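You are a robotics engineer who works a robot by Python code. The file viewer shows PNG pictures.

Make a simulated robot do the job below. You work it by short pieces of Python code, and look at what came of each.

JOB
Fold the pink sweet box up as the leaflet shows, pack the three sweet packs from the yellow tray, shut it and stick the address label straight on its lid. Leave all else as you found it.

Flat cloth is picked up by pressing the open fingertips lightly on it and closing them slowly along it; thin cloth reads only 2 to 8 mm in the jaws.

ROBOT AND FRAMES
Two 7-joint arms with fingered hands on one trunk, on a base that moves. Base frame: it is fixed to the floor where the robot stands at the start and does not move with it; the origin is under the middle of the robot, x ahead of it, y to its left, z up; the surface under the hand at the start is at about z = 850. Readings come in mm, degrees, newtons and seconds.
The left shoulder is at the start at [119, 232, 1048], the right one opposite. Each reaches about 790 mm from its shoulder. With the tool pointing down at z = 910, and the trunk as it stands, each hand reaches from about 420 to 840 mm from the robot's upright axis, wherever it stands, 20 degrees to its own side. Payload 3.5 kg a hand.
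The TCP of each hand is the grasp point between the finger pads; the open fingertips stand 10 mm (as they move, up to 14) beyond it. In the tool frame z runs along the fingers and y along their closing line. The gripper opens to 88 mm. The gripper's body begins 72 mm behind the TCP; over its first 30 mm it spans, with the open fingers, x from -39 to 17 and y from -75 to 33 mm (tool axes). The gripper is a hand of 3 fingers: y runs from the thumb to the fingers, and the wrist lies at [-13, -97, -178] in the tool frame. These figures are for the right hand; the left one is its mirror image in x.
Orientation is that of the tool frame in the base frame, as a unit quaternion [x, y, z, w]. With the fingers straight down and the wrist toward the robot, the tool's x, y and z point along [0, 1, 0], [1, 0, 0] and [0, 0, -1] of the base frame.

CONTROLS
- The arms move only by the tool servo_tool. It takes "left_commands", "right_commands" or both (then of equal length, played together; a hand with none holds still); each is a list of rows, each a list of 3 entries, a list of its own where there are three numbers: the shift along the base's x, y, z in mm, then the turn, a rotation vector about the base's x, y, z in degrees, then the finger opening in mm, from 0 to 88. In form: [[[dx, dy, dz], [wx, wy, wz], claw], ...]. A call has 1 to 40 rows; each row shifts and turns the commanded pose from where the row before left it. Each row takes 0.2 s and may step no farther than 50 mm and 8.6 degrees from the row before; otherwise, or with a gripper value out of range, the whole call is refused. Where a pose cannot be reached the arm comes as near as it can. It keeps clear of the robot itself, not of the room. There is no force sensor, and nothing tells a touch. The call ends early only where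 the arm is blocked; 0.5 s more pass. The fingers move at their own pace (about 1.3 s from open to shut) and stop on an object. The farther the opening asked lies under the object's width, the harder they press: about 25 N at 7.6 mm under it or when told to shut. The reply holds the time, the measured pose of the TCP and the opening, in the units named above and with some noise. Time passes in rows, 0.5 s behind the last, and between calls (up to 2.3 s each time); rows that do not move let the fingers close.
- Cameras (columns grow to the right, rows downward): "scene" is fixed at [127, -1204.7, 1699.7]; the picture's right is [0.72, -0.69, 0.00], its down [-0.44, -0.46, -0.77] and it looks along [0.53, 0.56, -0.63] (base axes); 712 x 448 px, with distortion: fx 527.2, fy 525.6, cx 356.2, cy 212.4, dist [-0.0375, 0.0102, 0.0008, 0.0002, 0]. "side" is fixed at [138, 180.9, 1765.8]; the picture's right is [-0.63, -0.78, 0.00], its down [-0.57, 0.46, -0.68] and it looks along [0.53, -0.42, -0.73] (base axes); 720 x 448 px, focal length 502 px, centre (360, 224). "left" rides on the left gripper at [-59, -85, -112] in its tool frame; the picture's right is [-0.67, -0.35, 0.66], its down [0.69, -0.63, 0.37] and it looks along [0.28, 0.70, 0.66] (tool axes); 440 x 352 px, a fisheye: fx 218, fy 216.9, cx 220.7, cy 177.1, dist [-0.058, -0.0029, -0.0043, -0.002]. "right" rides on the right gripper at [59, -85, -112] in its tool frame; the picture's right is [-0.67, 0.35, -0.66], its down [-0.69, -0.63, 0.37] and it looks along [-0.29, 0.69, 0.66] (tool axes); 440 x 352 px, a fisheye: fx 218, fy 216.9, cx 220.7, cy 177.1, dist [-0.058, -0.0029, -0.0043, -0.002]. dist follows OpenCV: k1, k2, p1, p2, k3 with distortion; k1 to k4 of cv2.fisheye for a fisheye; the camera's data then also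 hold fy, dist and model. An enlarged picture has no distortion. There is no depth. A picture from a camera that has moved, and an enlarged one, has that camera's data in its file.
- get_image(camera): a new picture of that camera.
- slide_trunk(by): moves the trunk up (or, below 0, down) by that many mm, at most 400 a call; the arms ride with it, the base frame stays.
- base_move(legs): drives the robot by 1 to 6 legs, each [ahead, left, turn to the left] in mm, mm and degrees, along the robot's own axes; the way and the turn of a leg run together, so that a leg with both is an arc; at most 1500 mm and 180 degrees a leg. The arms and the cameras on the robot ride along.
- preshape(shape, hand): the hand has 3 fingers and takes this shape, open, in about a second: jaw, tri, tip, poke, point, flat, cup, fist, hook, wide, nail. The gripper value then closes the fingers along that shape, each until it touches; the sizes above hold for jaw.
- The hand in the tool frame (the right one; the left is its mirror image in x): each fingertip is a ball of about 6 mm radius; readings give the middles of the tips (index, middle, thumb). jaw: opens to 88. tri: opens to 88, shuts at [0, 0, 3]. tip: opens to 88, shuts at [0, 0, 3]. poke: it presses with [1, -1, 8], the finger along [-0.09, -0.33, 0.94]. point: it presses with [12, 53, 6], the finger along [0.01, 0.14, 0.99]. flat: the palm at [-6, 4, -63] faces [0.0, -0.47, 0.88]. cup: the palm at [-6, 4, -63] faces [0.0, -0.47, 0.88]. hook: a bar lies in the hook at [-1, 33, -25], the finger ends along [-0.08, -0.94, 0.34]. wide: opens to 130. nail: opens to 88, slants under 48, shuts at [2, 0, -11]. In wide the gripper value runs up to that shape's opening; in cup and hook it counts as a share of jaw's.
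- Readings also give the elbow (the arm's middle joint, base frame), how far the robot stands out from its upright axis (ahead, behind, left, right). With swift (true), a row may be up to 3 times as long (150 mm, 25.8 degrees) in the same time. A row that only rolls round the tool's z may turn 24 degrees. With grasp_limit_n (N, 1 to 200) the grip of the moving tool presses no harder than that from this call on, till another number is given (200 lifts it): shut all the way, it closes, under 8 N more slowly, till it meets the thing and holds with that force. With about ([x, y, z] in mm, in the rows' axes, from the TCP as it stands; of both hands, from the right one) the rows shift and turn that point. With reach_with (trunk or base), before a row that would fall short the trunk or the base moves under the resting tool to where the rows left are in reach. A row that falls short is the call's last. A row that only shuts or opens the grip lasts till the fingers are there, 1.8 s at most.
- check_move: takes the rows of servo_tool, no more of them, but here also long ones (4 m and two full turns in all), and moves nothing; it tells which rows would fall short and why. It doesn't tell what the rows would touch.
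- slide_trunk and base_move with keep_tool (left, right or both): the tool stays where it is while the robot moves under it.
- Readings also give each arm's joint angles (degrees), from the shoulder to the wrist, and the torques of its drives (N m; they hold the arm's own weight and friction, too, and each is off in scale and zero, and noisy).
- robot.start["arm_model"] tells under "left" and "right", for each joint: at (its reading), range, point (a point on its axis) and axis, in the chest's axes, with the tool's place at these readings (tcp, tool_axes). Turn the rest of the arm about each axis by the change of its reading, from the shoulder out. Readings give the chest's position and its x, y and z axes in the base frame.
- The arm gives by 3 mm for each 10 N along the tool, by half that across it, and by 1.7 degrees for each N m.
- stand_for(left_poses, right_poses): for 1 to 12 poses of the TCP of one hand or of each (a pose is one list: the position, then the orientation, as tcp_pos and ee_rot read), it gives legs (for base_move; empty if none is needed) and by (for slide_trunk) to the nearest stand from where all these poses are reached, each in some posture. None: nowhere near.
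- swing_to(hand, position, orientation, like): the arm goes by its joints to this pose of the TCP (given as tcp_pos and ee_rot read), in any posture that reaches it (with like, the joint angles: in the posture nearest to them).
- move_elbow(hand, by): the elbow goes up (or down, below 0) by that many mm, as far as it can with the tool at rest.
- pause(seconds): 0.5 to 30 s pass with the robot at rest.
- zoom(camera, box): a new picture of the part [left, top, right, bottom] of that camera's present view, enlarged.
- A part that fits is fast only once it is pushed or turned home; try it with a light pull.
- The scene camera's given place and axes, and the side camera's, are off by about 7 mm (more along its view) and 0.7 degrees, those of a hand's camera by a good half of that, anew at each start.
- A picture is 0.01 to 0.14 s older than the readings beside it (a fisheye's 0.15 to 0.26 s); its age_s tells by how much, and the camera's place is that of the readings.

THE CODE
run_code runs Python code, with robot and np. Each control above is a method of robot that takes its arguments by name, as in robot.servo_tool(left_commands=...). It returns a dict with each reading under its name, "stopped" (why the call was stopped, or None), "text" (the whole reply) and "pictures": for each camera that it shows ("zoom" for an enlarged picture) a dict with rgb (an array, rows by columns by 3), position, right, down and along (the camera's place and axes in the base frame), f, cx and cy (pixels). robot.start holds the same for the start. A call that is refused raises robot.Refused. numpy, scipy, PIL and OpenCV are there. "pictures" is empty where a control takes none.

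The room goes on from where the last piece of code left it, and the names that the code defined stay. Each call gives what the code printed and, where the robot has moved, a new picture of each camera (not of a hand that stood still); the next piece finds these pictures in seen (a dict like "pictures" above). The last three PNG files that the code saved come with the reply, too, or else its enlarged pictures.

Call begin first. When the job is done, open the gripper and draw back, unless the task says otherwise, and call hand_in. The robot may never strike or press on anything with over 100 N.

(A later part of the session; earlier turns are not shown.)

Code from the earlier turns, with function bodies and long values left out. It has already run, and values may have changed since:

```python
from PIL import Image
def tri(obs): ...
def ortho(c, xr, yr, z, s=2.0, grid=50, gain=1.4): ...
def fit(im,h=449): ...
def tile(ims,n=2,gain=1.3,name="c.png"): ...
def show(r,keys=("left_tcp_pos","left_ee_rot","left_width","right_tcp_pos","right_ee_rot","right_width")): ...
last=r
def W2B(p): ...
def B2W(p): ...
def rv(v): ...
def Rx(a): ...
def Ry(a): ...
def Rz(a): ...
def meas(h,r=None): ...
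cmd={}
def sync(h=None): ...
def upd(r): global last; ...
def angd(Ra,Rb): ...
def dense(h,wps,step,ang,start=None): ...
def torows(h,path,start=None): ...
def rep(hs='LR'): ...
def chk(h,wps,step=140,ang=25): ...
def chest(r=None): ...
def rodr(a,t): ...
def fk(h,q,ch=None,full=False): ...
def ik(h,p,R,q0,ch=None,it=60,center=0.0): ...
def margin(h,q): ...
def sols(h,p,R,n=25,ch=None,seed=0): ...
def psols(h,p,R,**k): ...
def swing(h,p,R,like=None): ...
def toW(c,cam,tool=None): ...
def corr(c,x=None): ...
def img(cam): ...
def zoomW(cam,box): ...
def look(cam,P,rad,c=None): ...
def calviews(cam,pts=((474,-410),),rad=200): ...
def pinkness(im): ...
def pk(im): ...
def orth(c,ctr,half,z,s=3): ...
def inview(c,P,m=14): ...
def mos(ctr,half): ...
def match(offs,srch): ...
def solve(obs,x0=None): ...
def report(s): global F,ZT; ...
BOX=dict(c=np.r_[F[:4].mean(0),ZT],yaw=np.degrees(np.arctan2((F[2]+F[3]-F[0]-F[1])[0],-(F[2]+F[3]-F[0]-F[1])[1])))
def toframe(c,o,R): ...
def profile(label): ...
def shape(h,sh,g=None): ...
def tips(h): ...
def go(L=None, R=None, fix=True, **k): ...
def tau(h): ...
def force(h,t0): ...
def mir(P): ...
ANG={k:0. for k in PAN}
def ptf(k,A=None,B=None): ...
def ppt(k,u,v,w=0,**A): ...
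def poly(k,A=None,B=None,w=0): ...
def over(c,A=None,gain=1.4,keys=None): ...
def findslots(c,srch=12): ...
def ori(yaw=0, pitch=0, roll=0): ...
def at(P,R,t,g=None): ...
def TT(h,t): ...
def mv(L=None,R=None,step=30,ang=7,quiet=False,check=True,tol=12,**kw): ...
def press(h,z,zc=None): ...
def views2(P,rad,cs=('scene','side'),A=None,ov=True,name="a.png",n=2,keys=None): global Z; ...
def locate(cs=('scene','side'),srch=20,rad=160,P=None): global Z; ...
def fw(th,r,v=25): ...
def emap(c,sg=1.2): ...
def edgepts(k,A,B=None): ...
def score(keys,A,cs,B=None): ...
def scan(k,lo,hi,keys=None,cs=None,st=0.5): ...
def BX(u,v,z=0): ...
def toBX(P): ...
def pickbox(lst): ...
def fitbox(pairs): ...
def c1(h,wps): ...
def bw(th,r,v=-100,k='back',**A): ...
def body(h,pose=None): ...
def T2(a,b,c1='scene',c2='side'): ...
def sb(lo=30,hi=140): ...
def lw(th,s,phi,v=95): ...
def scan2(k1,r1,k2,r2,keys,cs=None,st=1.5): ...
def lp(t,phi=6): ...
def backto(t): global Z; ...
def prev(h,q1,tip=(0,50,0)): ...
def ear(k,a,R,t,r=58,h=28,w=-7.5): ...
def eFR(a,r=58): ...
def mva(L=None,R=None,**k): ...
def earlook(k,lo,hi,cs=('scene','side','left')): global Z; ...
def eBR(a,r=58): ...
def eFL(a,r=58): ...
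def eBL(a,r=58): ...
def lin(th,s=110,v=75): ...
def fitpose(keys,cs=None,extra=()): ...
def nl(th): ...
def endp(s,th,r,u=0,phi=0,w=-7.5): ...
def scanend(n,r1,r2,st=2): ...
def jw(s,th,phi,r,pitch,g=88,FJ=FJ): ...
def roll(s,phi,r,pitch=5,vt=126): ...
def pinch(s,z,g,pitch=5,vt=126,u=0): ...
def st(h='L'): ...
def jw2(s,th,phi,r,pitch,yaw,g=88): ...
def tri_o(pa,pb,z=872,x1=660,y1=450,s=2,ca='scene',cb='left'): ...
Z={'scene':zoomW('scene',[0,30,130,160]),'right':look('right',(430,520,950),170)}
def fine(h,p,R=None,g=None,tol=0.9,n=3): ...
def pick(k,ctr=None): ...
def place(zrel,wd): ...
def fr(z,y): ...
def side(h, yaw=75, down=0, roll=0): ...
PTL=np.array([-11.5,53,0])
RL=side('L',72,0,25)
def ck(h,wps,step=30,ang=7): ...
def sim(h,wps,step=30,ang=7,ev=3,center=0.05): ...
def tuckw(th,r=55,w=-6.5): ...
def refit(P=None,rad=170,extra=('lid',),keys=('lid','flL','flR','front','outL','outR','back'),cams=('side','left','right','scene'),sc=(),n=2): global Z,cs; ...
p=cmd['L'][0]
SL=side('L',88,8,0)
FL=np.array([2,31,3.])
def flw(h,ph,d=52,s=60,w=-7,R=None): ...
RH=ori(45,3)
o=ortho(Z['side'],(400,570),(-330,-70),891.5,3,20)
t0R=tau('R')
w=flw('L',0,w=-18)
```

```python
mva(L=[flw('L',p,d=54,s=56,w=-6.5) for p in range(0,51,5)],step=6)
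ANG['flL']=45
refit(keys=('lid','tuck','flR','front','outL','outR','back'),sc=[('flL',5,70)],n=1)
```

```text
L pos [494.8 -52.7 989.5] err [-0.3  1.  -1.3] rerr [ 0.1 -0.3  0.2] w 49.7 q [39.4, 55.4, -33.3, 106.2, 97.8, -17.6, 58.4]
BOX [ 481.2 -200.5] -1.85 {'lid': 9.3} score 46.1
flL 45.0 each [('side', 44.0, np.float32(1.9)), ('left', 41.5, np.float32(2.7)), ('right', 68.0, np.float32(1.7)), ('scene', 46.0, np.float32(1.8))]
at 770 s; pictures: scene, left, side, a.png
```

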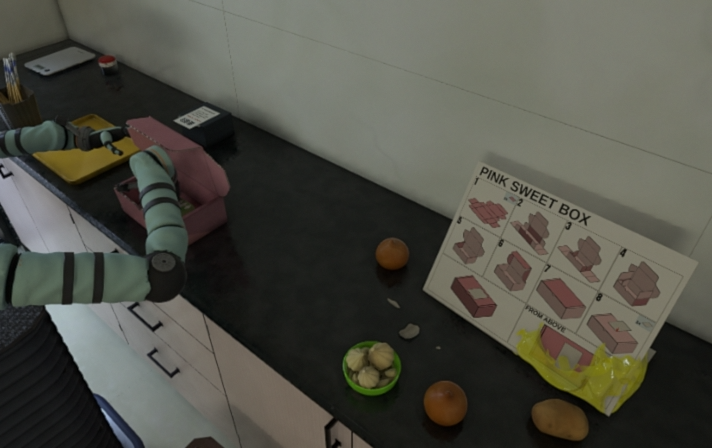

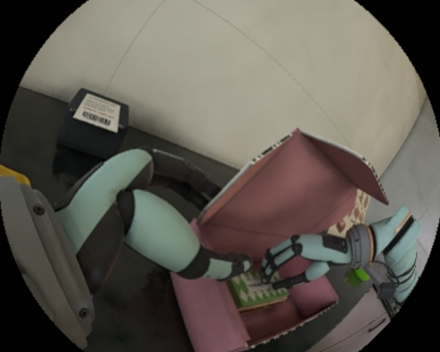

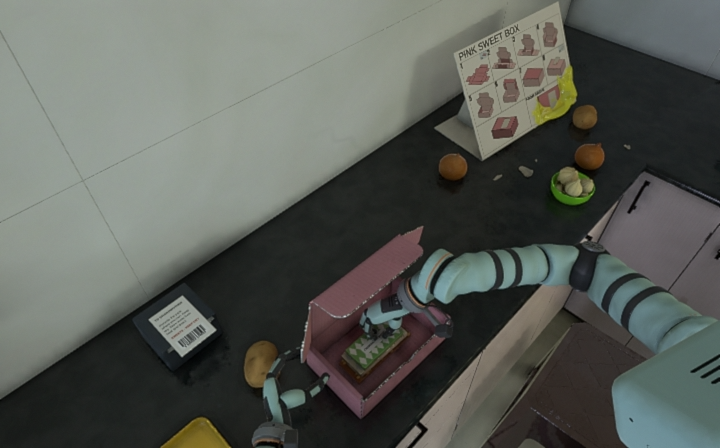

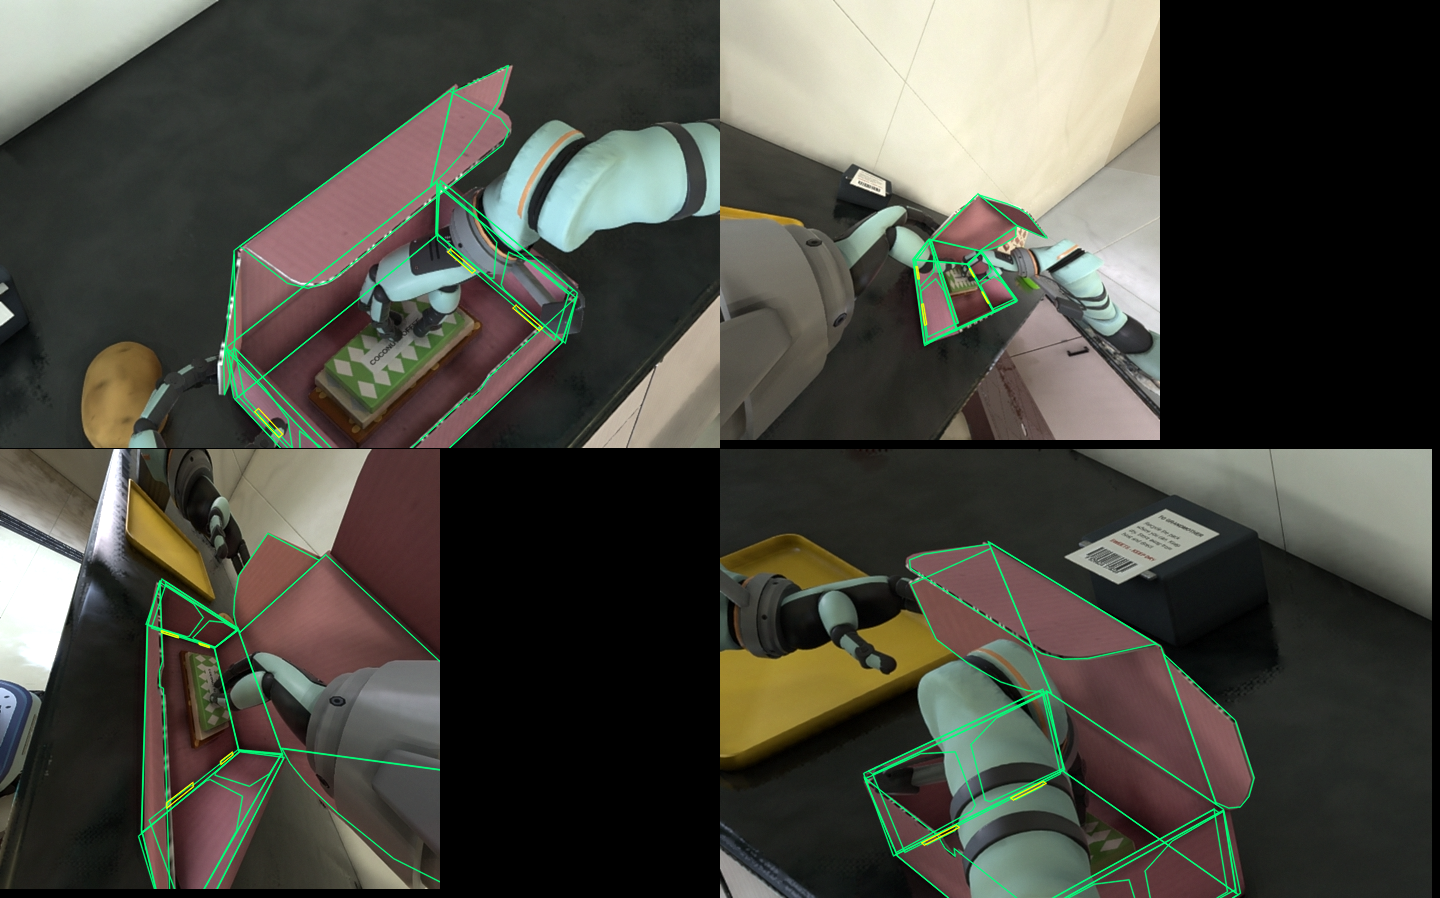

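```python
wp=[]
for p,l in zip(range(52,99,6),np.linspace(8,3,8)):
    ANG['lid']=l;wp.append(flw('L',p+3,d=52,s=60,w=-7))
mva(L=wp,step=6)
ANG['flL']=95
refit(keys=('lid','tuck','flR','front','outL','outR','back'),sc=[('flL',70,120)],n=1)
```

```text
L pos [478.3 -90.2 994.4] err [0.4 1.1 1.1] rerr [ 0.1 -0.3  0.2] w 50.2 q [38.6, 49.4, -32.0, 111.0, 72.0, -22.2, 82.8]
BOX [ 480.7 -202.1] -1.51 {'lid': np.float64(5.3)} score 46.8
flL 92.5 each [('side', 99.0, np.float32(1.9)), ('left', 97.5, np.float32(1.3)), ('right', 90.0, np.float32(1.5)), ('scene', 93.5, np.float32(1.5))]
at 772 s; pictures: scene, left, side, a.png
```

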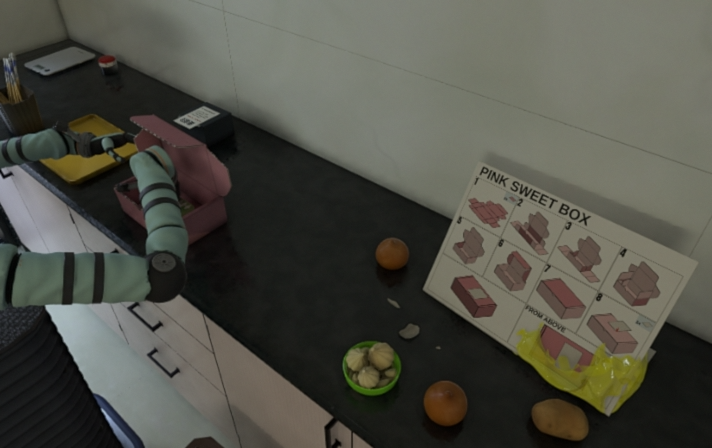

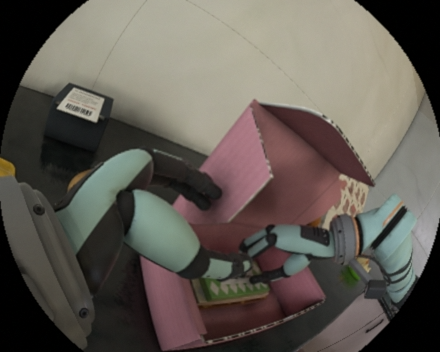

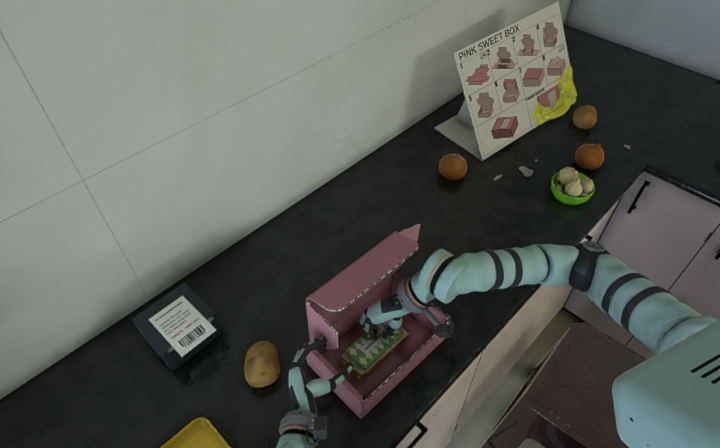

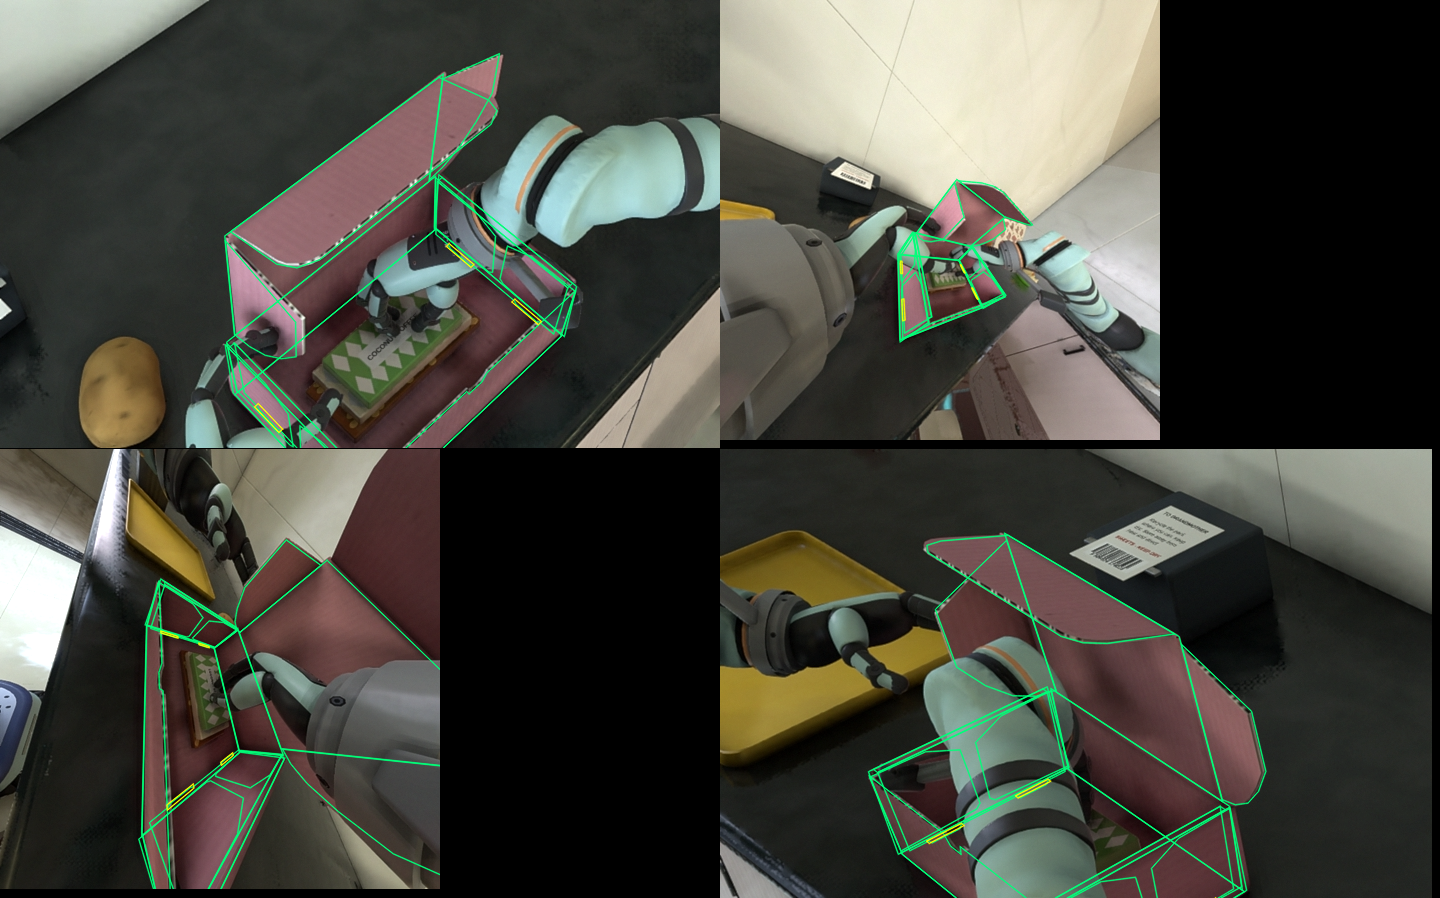

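```python
ANG['lid']=2
mva(L=[flw('L',p,d=52,s=60,w=-7) for p in (90,80,70)]+[flw('L',55,w=-12)],step=12,quiet=True)
p=cmd['L'][0];mv(L=[(p+[-15,50,10],None)],quiet=True)
mva(R=[(BX(4,-10,65),RH),(BX(-25,-25,110),RH),(BX(-60,-120,170),RH),(BX(-50,-260,170),RH,50)],step=25)
ANG['flL']=60
refit(keys=('lid','tuck','flR','front','outL','outR','back'),sc=[('flL',40,90)],n=1)
SR=side('R',88,8,0);LH=ori(-45,3)
w=flw('R',0,w=-20)
wr=[(w[0]+[-30,-100,20],SR),(w[0]+[0,-60,10],SR),w]+[flw('R',p) for p in range(0,101,10)]
ck('R',wr);sim('R',wr)
wl=[(BX(-50,190,190),LH,8),(BX(-50,90,170),LH),(BX(-25,25,110),LH),(BX(5,10,65),LH),(BX(5,10,42),LH)]
ck('L',wl);sim('L',wl)
```

```text
R pos [ 421.7 -457.9 1017.6] err [-2.1  2.7 -7.4] rerr [ 0.1 -0.4 -0.1] w 49.4 q [41.5, 88.5, -18.2, 112.0, 122.3, -71.8, 8.7]
BOX [ 480.7 -201.4] -1.34 {'lid': 5.1} score 50.8
flL 62.0 each [('side', 62.0, np.float32(2.2)), ('left', 41.0, np.float32(2.2)), ('right', 65.0, np.float32(1.3)), ('scene', 64.5, np.float32(2.1))]
R 30 every row is in reach
0 [ 43.  86. -19. 107. 127. -73.   9.] 0.0 [ 113. -677. 1128.]
3 [ 40.  82. -18.  98. 135. -69.  11.] 0.0 [ 117. -675. 1105.]
6 [ 37.  78. -17.  91. 143. -65.  13.] 0.0 [ 120. -671. 1080.]
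9 [ 34.  73. -15.  87. 149. -60.  17.] 0.0 [ 121. -665. 1052.]
12 [ 31.  68. -14.  85. 154. -52.  21.] 0.0 [ 118. -656. 1024.]
15 [ 37.  61. -20.  82. 150. -44.  23.] 0.0 [ 149. -634. 1006.]
18 [ 39.  59. -26.  89. 142. -33.  24.] 0.0 [ 160. -624.  999.]
21 [ 34.  63. -25.  97. 141. -28.  24.] 0.0 [ 135. -639. 1002.]
24 [ 31.  65. -25. 104. 138. -23.  25.] 0.001 [ 121. -648. 1007.]
27 [ 32.  67. -30. 109. 134. -15.  26.] 0.0 [ 122. -652. 1016.]
29 [ 36.  68. -36. 111. 131. -10.  28.] 0.0 [ 132. -650. 1024.]
L 24 every row is in reach
0 [ 35.  61. -24. 107. 115. -29.  46.] 0.0 [145. 328. 999.]
3 [ 43.  67. -27. 108. 114. -41.  44.] 0.0 [ 164.  335. 1039.]
6 [ 54.  70. -32. 110. 112. -53.  43.] 0.0 [ 183.  333. 1077.]
9 [ 64.  71. -37. 113. 109. -66.  43.] 0.0 [ 203.  324. 1109.]
12 [ 75.  70. -43. 117. 107. -80.  43.] 0.0 [ 224.  308. 1137.]
15 [ 81.  58. -50. 116.  98. -83.  55.] 0.0 [ 268.  258. 1128.]
18 [ 82.  46. -55. 110.  89. -82.  59.] 0.0 [ 295.  209. 1105.]
21 [ 79.  36. -58.  99.  79. -78.  55.] 0.0 [ 306.  166. 1071.]
23 [ 75.  32. -60.  93.  74. -72.  50.] 0.0 [ 302.  153. 1044.]
at 779 s; pictures: scene, right, left, side, a.png
```

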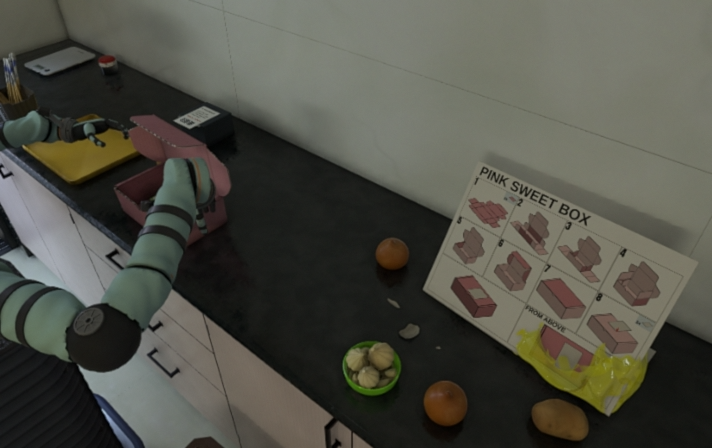

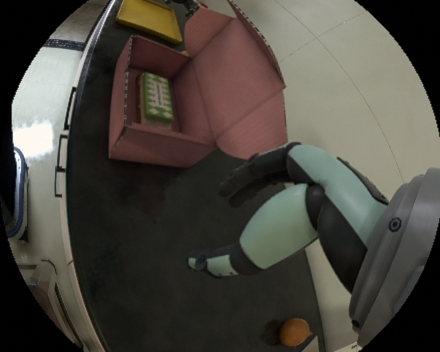

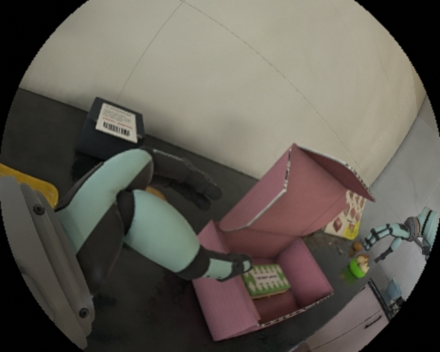

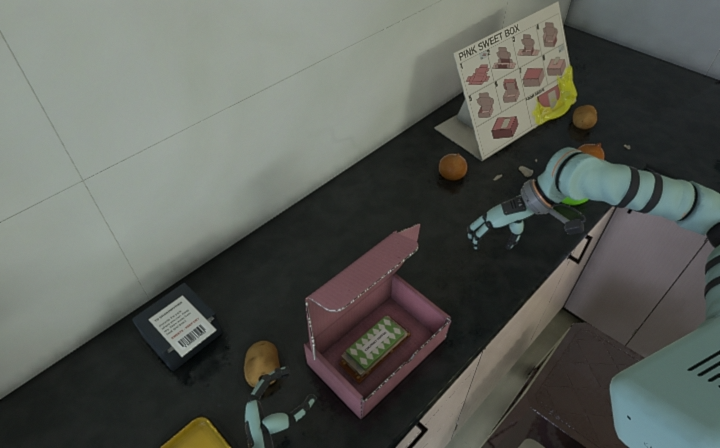

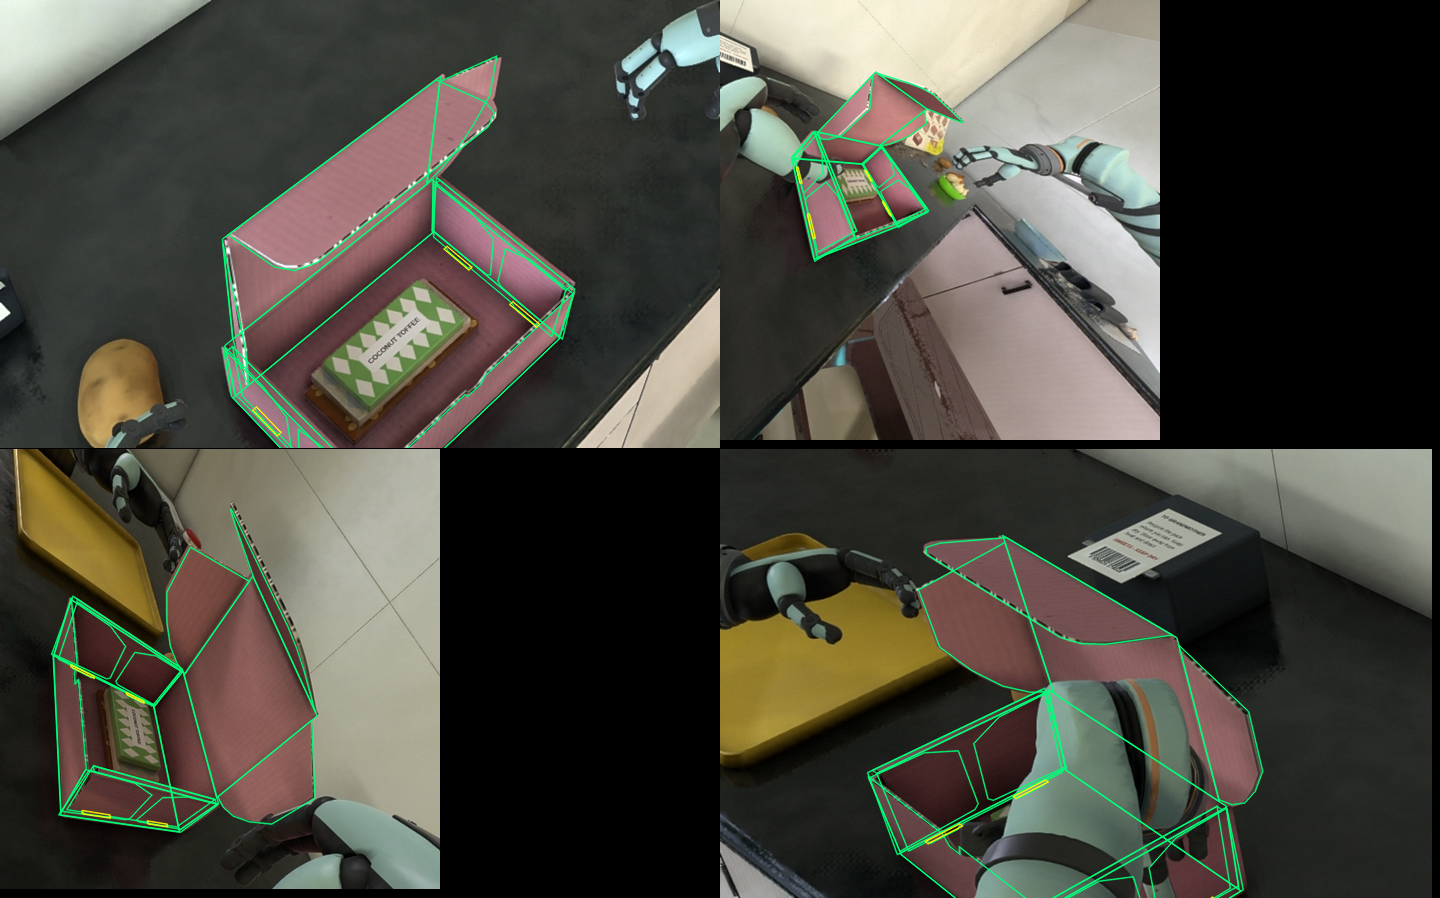

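```python
LH=ori(-45,6)
go(L=[(BX(-60,190,190),LH,8),(BX(-60,90,170),LH),(BX(-30,25,110),LH),(BX(0,10,65),LH)],step=25)
fine('L',BX(1,10,51),LH,n=2)
t0L=tau('L')
mva(L=[(BX(1,10,39.5),LH)],step=4)
print(force('L',t0L).round(1),last['left_fingertips'])
w=flw('R',0,w=-18)
go(R=[(w[0]+[-30,-100,20],SR),(w[0]+[0,-60,10],SR),w],step=25)
print(toBX(tips('R')[0]),toBX(tips('R')[2]),B2W(last['right_elbow']))
refit(n=1)
```

```text
L pos [ 481.  -191.2  919.7] err [ 0.1  0.1 -0.3] rerr [-0.2  0.1 -0. ] w 7.8 q [76.1, 35.6, -59.2, 99.0, 72.5, -71.9, 53.8]
L pos [ 484.2 -192.6  904.9] err [ 2.3 -1.2 -1.1] rerr [-0.1  0.3 -0.1] w 7.8 q [74.9, 34.8, -59.7, 97.6, 70.9, -70.4, 52.6]
L pos [ 479.9 -190.9  900.7] err [-2.   0.5  6.2] rerr [ 0.3 -0.2 -0.2] w 8.7 q [74.2, 34.8, -60.1, 98.2, 69.6, -70.4, 53.0]
[-2.   3.9 11.5] [[-5.2, 9.8, 4.5], [8.7, 9.8, 2.7], [0.5, -8.4, 2.4]]
R pos [ 539.5 -364.9  994. ] err [ 1.2 -1.5 -0.6] rerr [-0.   0.   0.4] w 49.5 q [35.1, 52.2, -15.5, 89.7, 127.8, -40.3, 35.9]
[  93.63877414 -159.51377868  142.94939075] [  29.94631646 -158.33390509  139.20523089] [ 153.30666714 -606.18377231  965.7       ]
BOX [ 481.1 -202.8] -1.35 {'lid': 5.6} score 49.5
at 794 s; pictures: scene, right, left, side, a.png
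```

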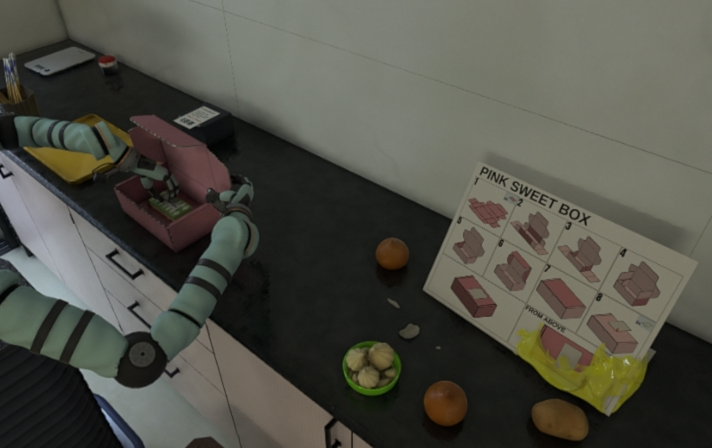

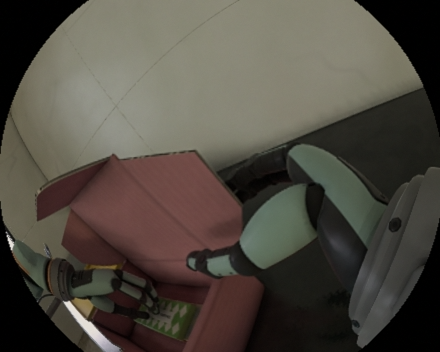

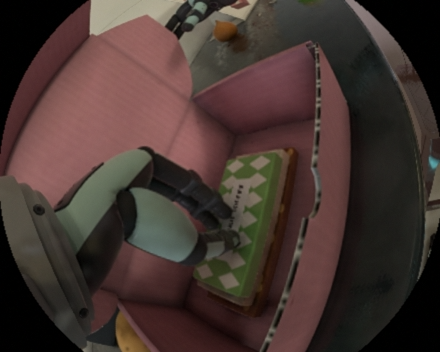

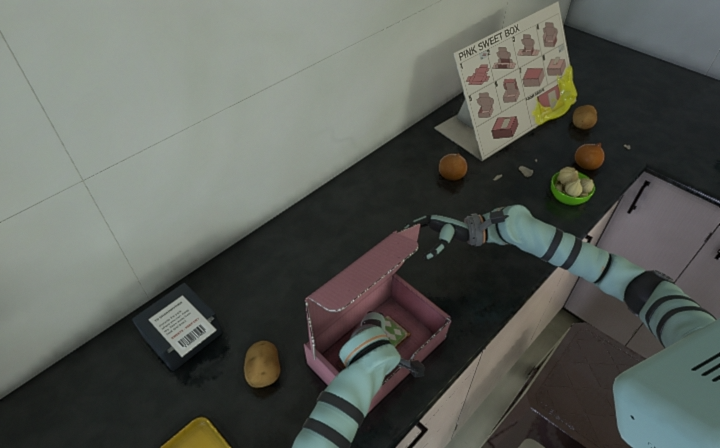

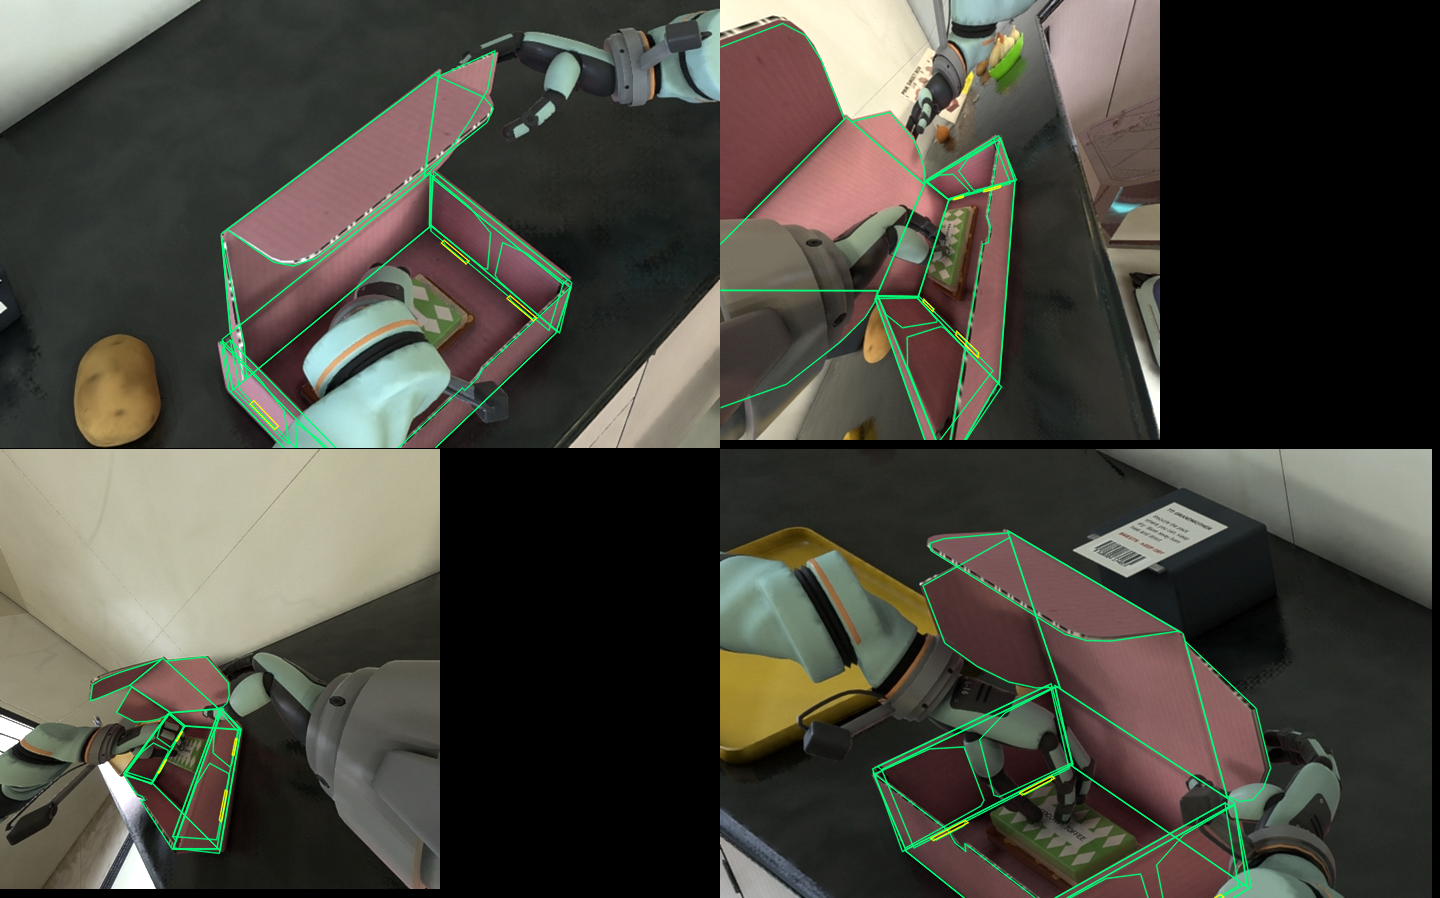

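```python
mva(R=[flw('R',p,d=54,s=52,w=-6.5) for p in range(0,56,5)],step=6)
ANG['flR']=45
refit(keys=('lid','tuck','flL','front','outL','outR','back'),sc=[('flR',5,70)],n=1)
```

```text
R pos [ 479.7 -346.7  982.3] err [-0.8  1.  -1.2] rerr [ 0.1 -0.1 -0.4] w 50.1 q [24.7, 56.9, -15.3, 105.4, 120.4, -29.6, 39.9]
BOX [ 481.  -202.9] -1.15 {'lid': 10.7} score 50.5
flR 55.0 each [('side', 55.5, np.float32(2.2)), ('left', 58.0, np.float32(1.9)), ('right', 49.0, np.float32(2.1)), ('scene', 55.0, np.float32(2.1))]
at 797 s; pictures: scene, right, side, a.png
```

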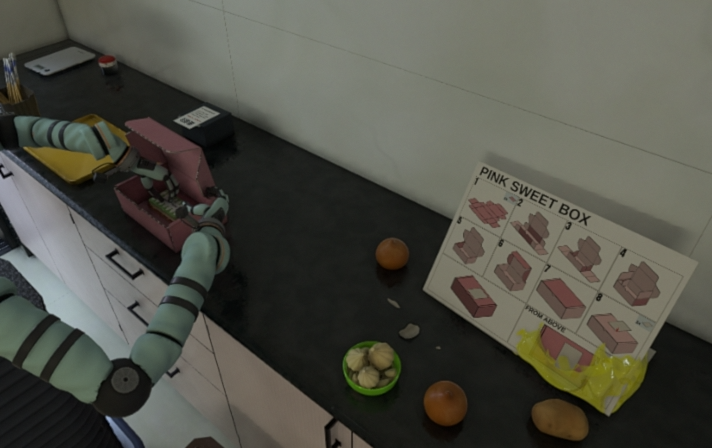

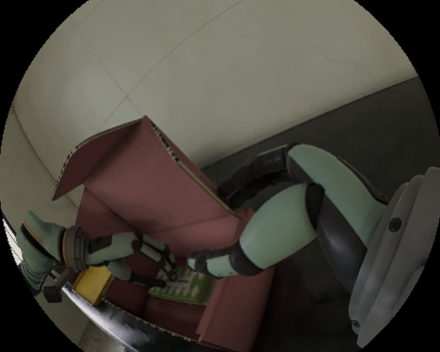

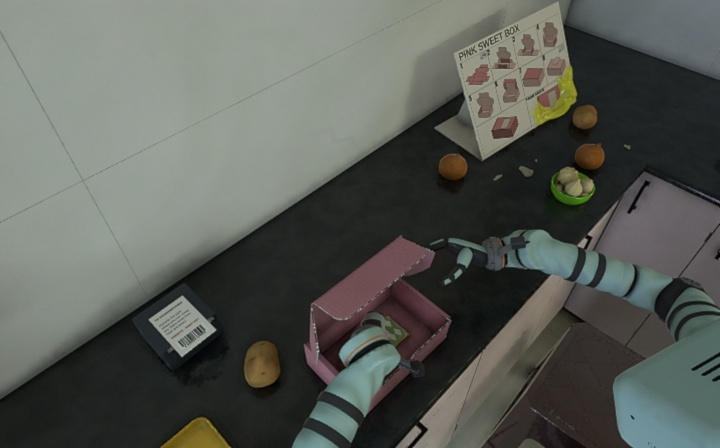

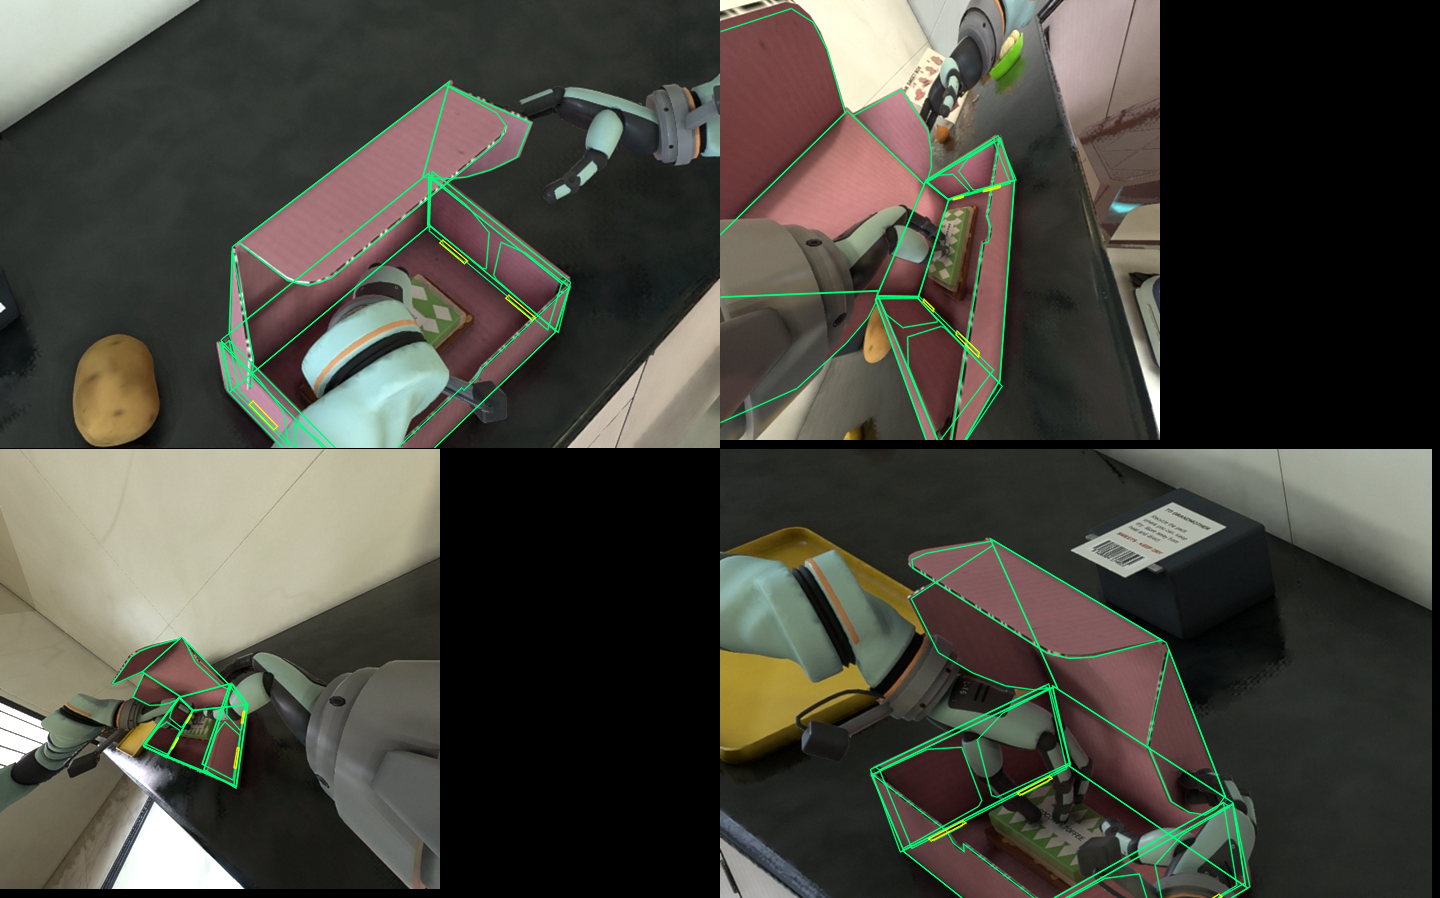

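```python
wp=[]
for p,l in zip(np.linspace(61,101,7),np.linspace(10,7,7)):
    ANG['lid']=l;wp.append(flw('R',p,d=52,s=58,w=-7))
mva(R=wp,step=6)
ANG['flR']=95
refit(keys=('lid','tuck','flL','front','outL','outR','back'),sc=[('flR',70,120)],n=1)
Image.open('a.png').save('b.png')
mva(R=[flw('R',p,d=52,s=58,w=-7) for p in (90,80,70)]+[flw('R',55,w=-12)],step=12,quiet=True)
p=cmd['R'][0];mv(R=[(p+[-15,-50,10],None)],quiet=True)
ANG['flR']=60
refit(keys=('lid','tuck','flL','front','outL','outR','back'),sc=[('flR',40,90),('flL',40,90),('tuck',55,85)],n=1)
```

```text
R pos [ 468.4 -308.   989.9] err [0.2 0.2 2.4] rerr [ 0.1 -0.1 -0. ] w 50.4 q [29.2, 61.3, -25.3, 111.0, 110.3, -18.0, 47.6]
BOX [ 481.5 -204. ] -1.05 {'lid': np.float64(7.1)} score 50.9
flR 102.5 each [('side', 104.5, np.float32(2.2)), ('left', 101.0, np.float32(1.5)), ('right', 100.5, np.float32(1.3)), ('scene', 109.5, np.float32(1.7))]
BOX [ 481.2 -202.8] -1.15 {'lid': np.float64(4.7)} score 50.5
flR 68.0 each [('side', 68.5, np.float32(2.0)), ('left', 59.5, np.float32(1.2)), ('right', 40.0, np.float32(2.5)), ('scene', 68.5, np.float32(2.6))]
flL 61.5 each [('side', 61.0, np.float32(2.2)), ('left', 61.0, np.float32(1.1)), ('right', 89.5, np.float32(1.0)), ('scene', 63.0, np.float32(1.6))]
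tuck 68.0 each [('side', 68.0, np.float32(2.9)), ('left', 67.0, np.float32(2.1)), ('right', 69.5, np.float32(2.3)), ('scene', 68.5, np.float32(3.8))]
at 802 s; pictures: scene, right, side, b.png, a.png
```

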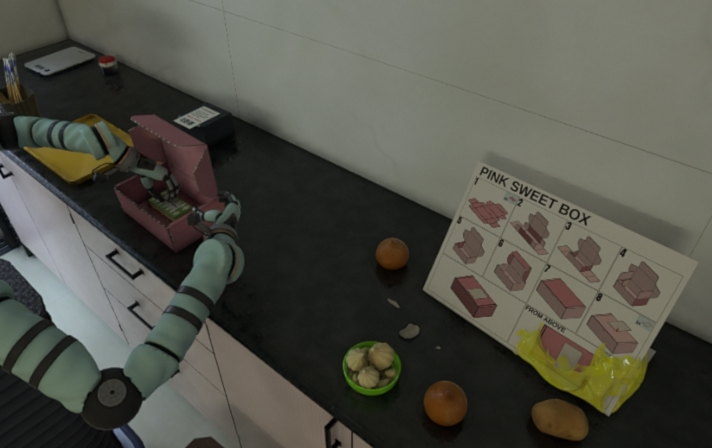

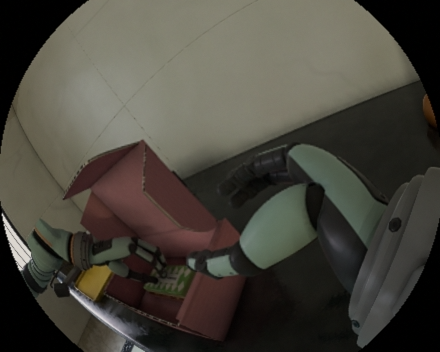

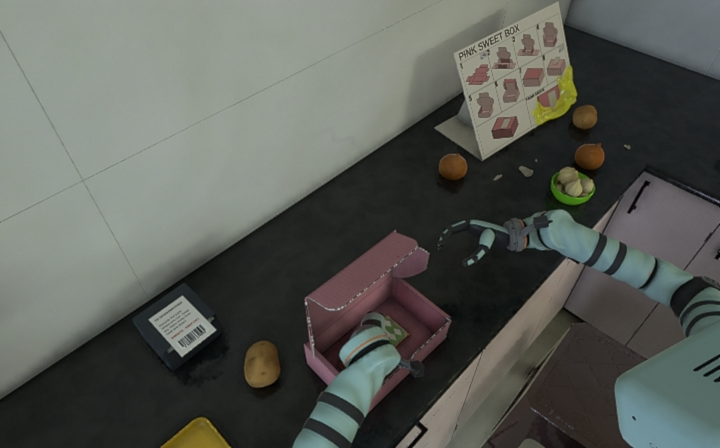

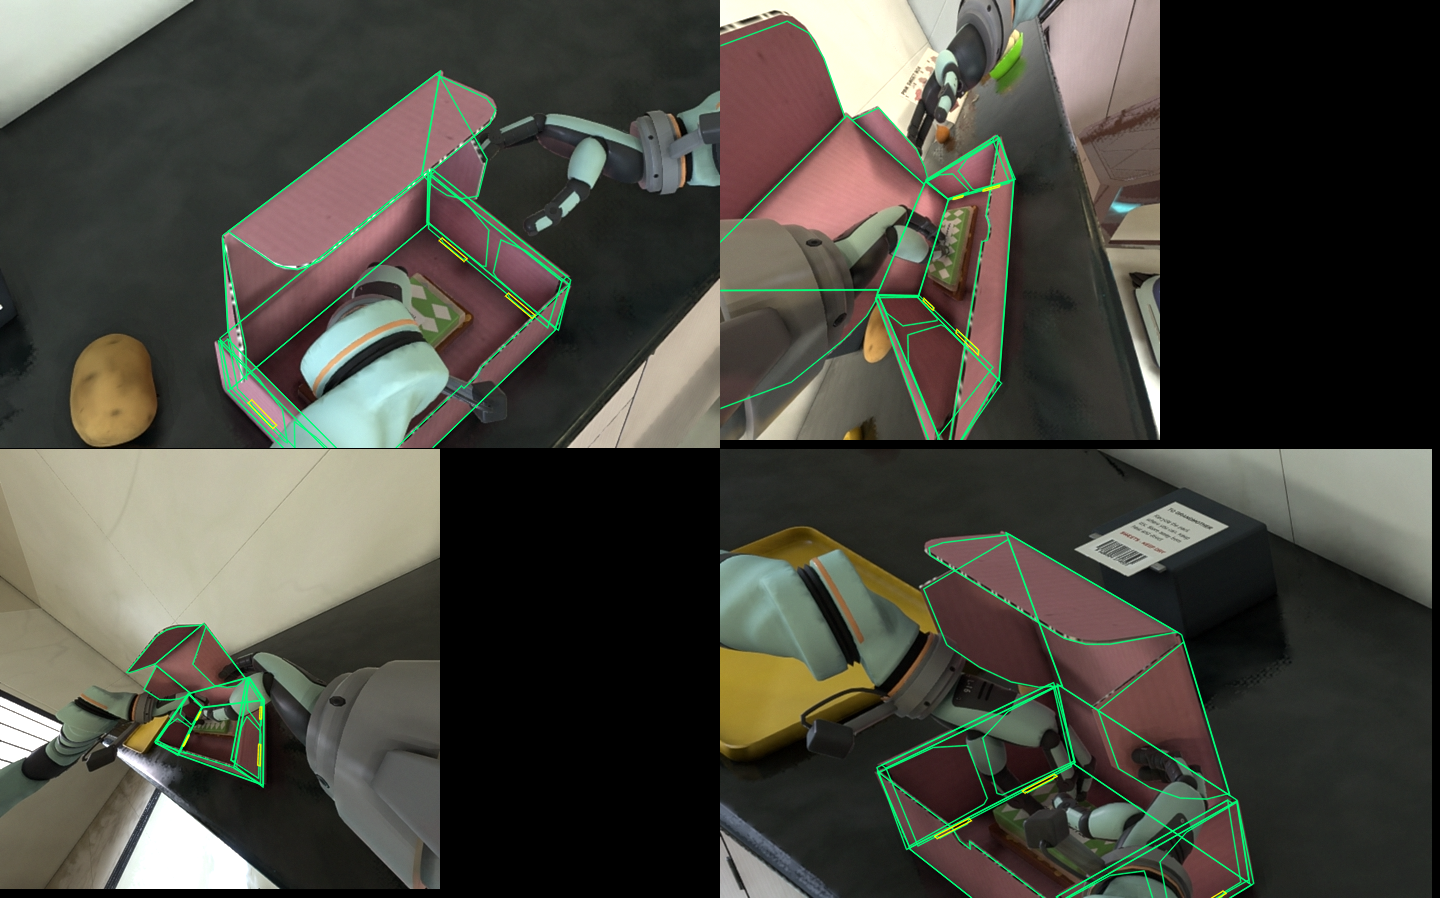

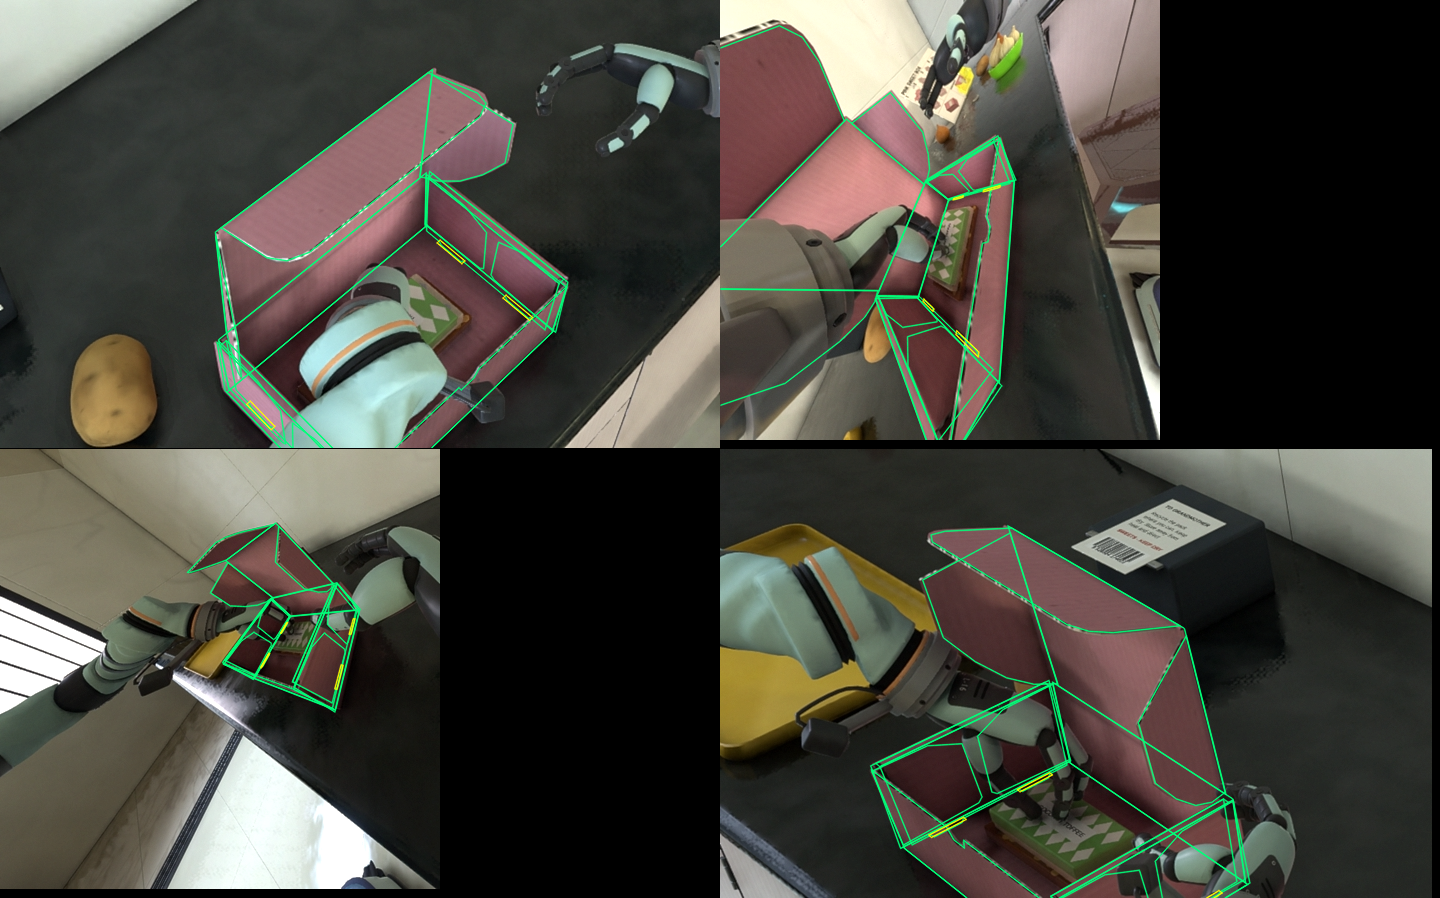

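```python
def hold(h,al,ph,sf=88,st=95,d=48,vf=96,down=12,out=0,gap=0):
    sg=1 if h=='L' else -1;k='fl'+h
    Pf=ppt('lid',152+sf,sg*vf,-7.5-gap,lid=al);Pt=ppt(k,152+st,sg*(107+d),-7,**{'lid':al,k:ph})
    y=Pf-Pt;D=np.linalg.norm(y);y/=D
    z=Rz(BOX['yaw'])@np.array([0,-sg*np.cos(np.radians(down)),-np.sin(np.radians(down))]);z-=y*(z@y);z/=np.linalg.norm(z)
    R=np.c_[np.cross(y,z),y,z]
    p=(Pf+Pt)/2-R@np.array([sg*1,0,3])+Rz(BOX['yaw'])@np.array([0,sg*out,0])
    return (p,R,float(D-12))
mva(L=[(BX(-2,10,65),LH),(BX(-35,25,110),LH),(BX(-70,90,170),LH),(BX(-60,200,190),LH,55)],step=25)
for h in 'LR':
    wp=[hold(h,5,97,out=80,gap=10),hold(h,5,97,gap=8)]+[hold(h,a,97) for a in (5,15,25,35,48)]
    print(wp[1][2],wp[-1][2],body(h,wp[1]),body(h,wp[-1]))
    ck(h,wp);sim(h,wp)
```

```text
L pos [ 429.3   -1.5 1038.8] err [ 4.1  0.1 -6.2] rerr [-0.2 -0.3  0.3] w 54.4 q [69.9, 73.6, -40.8, 121.4, 102.8, -73.8, 41.7]
53.50391134793503 45.71340910876969 {'cam': ([-10.0, 225.0, 263.0], 25), 'flange': ([27.0, 235.0, 184.0], 44), 'wrist': ([-4.0, 296.0, 198.0], 48)} {'cam': ([-110.0, 231.0, 151.0], 25), 'flange': ([-29.0, 236.0, 115.0], 44), 'wrist': ([-58.0, 299.0, 104.0], 48)}
L 24 every row is in reach
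0 [ 69.  73. -40. 117. 107. -71.  40.] 0.0 [ 205.  324. 1131.]
3 [ 63.  69. -37. 106. 116. -64.  38.] 0.0 [ 208.  319. 1103.]
6 [ 59.  64. -35.  96. 125. -58.  36.] 0.0 [ 213.  308. 1071.]
9 [ 55.  57. -32.  87. 133. -54.  36.] 0.0 [ 218.  292. 1037.]
12 [ 54.  51. -33.  83. 134. -46.  39.] 0.0 [ 228.  269. 1014.]
15 [ 58.  47. -38.  85. 129. -41.  44.] 0.0 [ 245.  249. 1016.]
18 [ 49.  44. -31.  91. 125. -37.  27.] 0.0 [220. 251. 978.]
21 [ 40.  37. -22.  94. 126. -39.   7.] 0.0 [191. 232. 931.]
23 [ 35.  28. -15.  92. 131. -47. -12.] 0.0 [169. 202. 896.]
53.50391134793503 45.71340910876967 {'cam': ([-10.0, -225.0, 263.0], 25), 'flange': ([27.0, -235.0, 184.0], 44), 'wrist': ([-4.0, -296.0, 198.0], 48)} {'cam': ([-110.0, -231.0, 151.0], 25), 'flange': ([-29.0, -236.0, 115.0], 44), 'wrist': ([-58.0, -299.0, 104.0], 48)}
R 15 every row is in reach
0 [ 28.  58. -10.  94. 137. -48.  35.] 0.0 [ 120. -636.  984.]
3 [ 46.  54. -19.  79. 141. -61.  38.] 0.0 [ 192. -603. 1005.]
6 [ 48.  51. -24.  83. 135. -55.  42.] 0.001 [ 205. -590. 1002.]
9 [ 40.  47. -16.  90. 132. -52.  26.] 0.0 [ 178. -586.  965.]
12 [ 33.  40.  -8.  92. 134. -54.   8.] 0.0 [ 154. -566.  925.]
14 [ 29.  32.  -3.  91. 138. -61.  -9.] 0.0 [ 140. -538.  895.]
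at 805 s; pictures: scene, left, side
```

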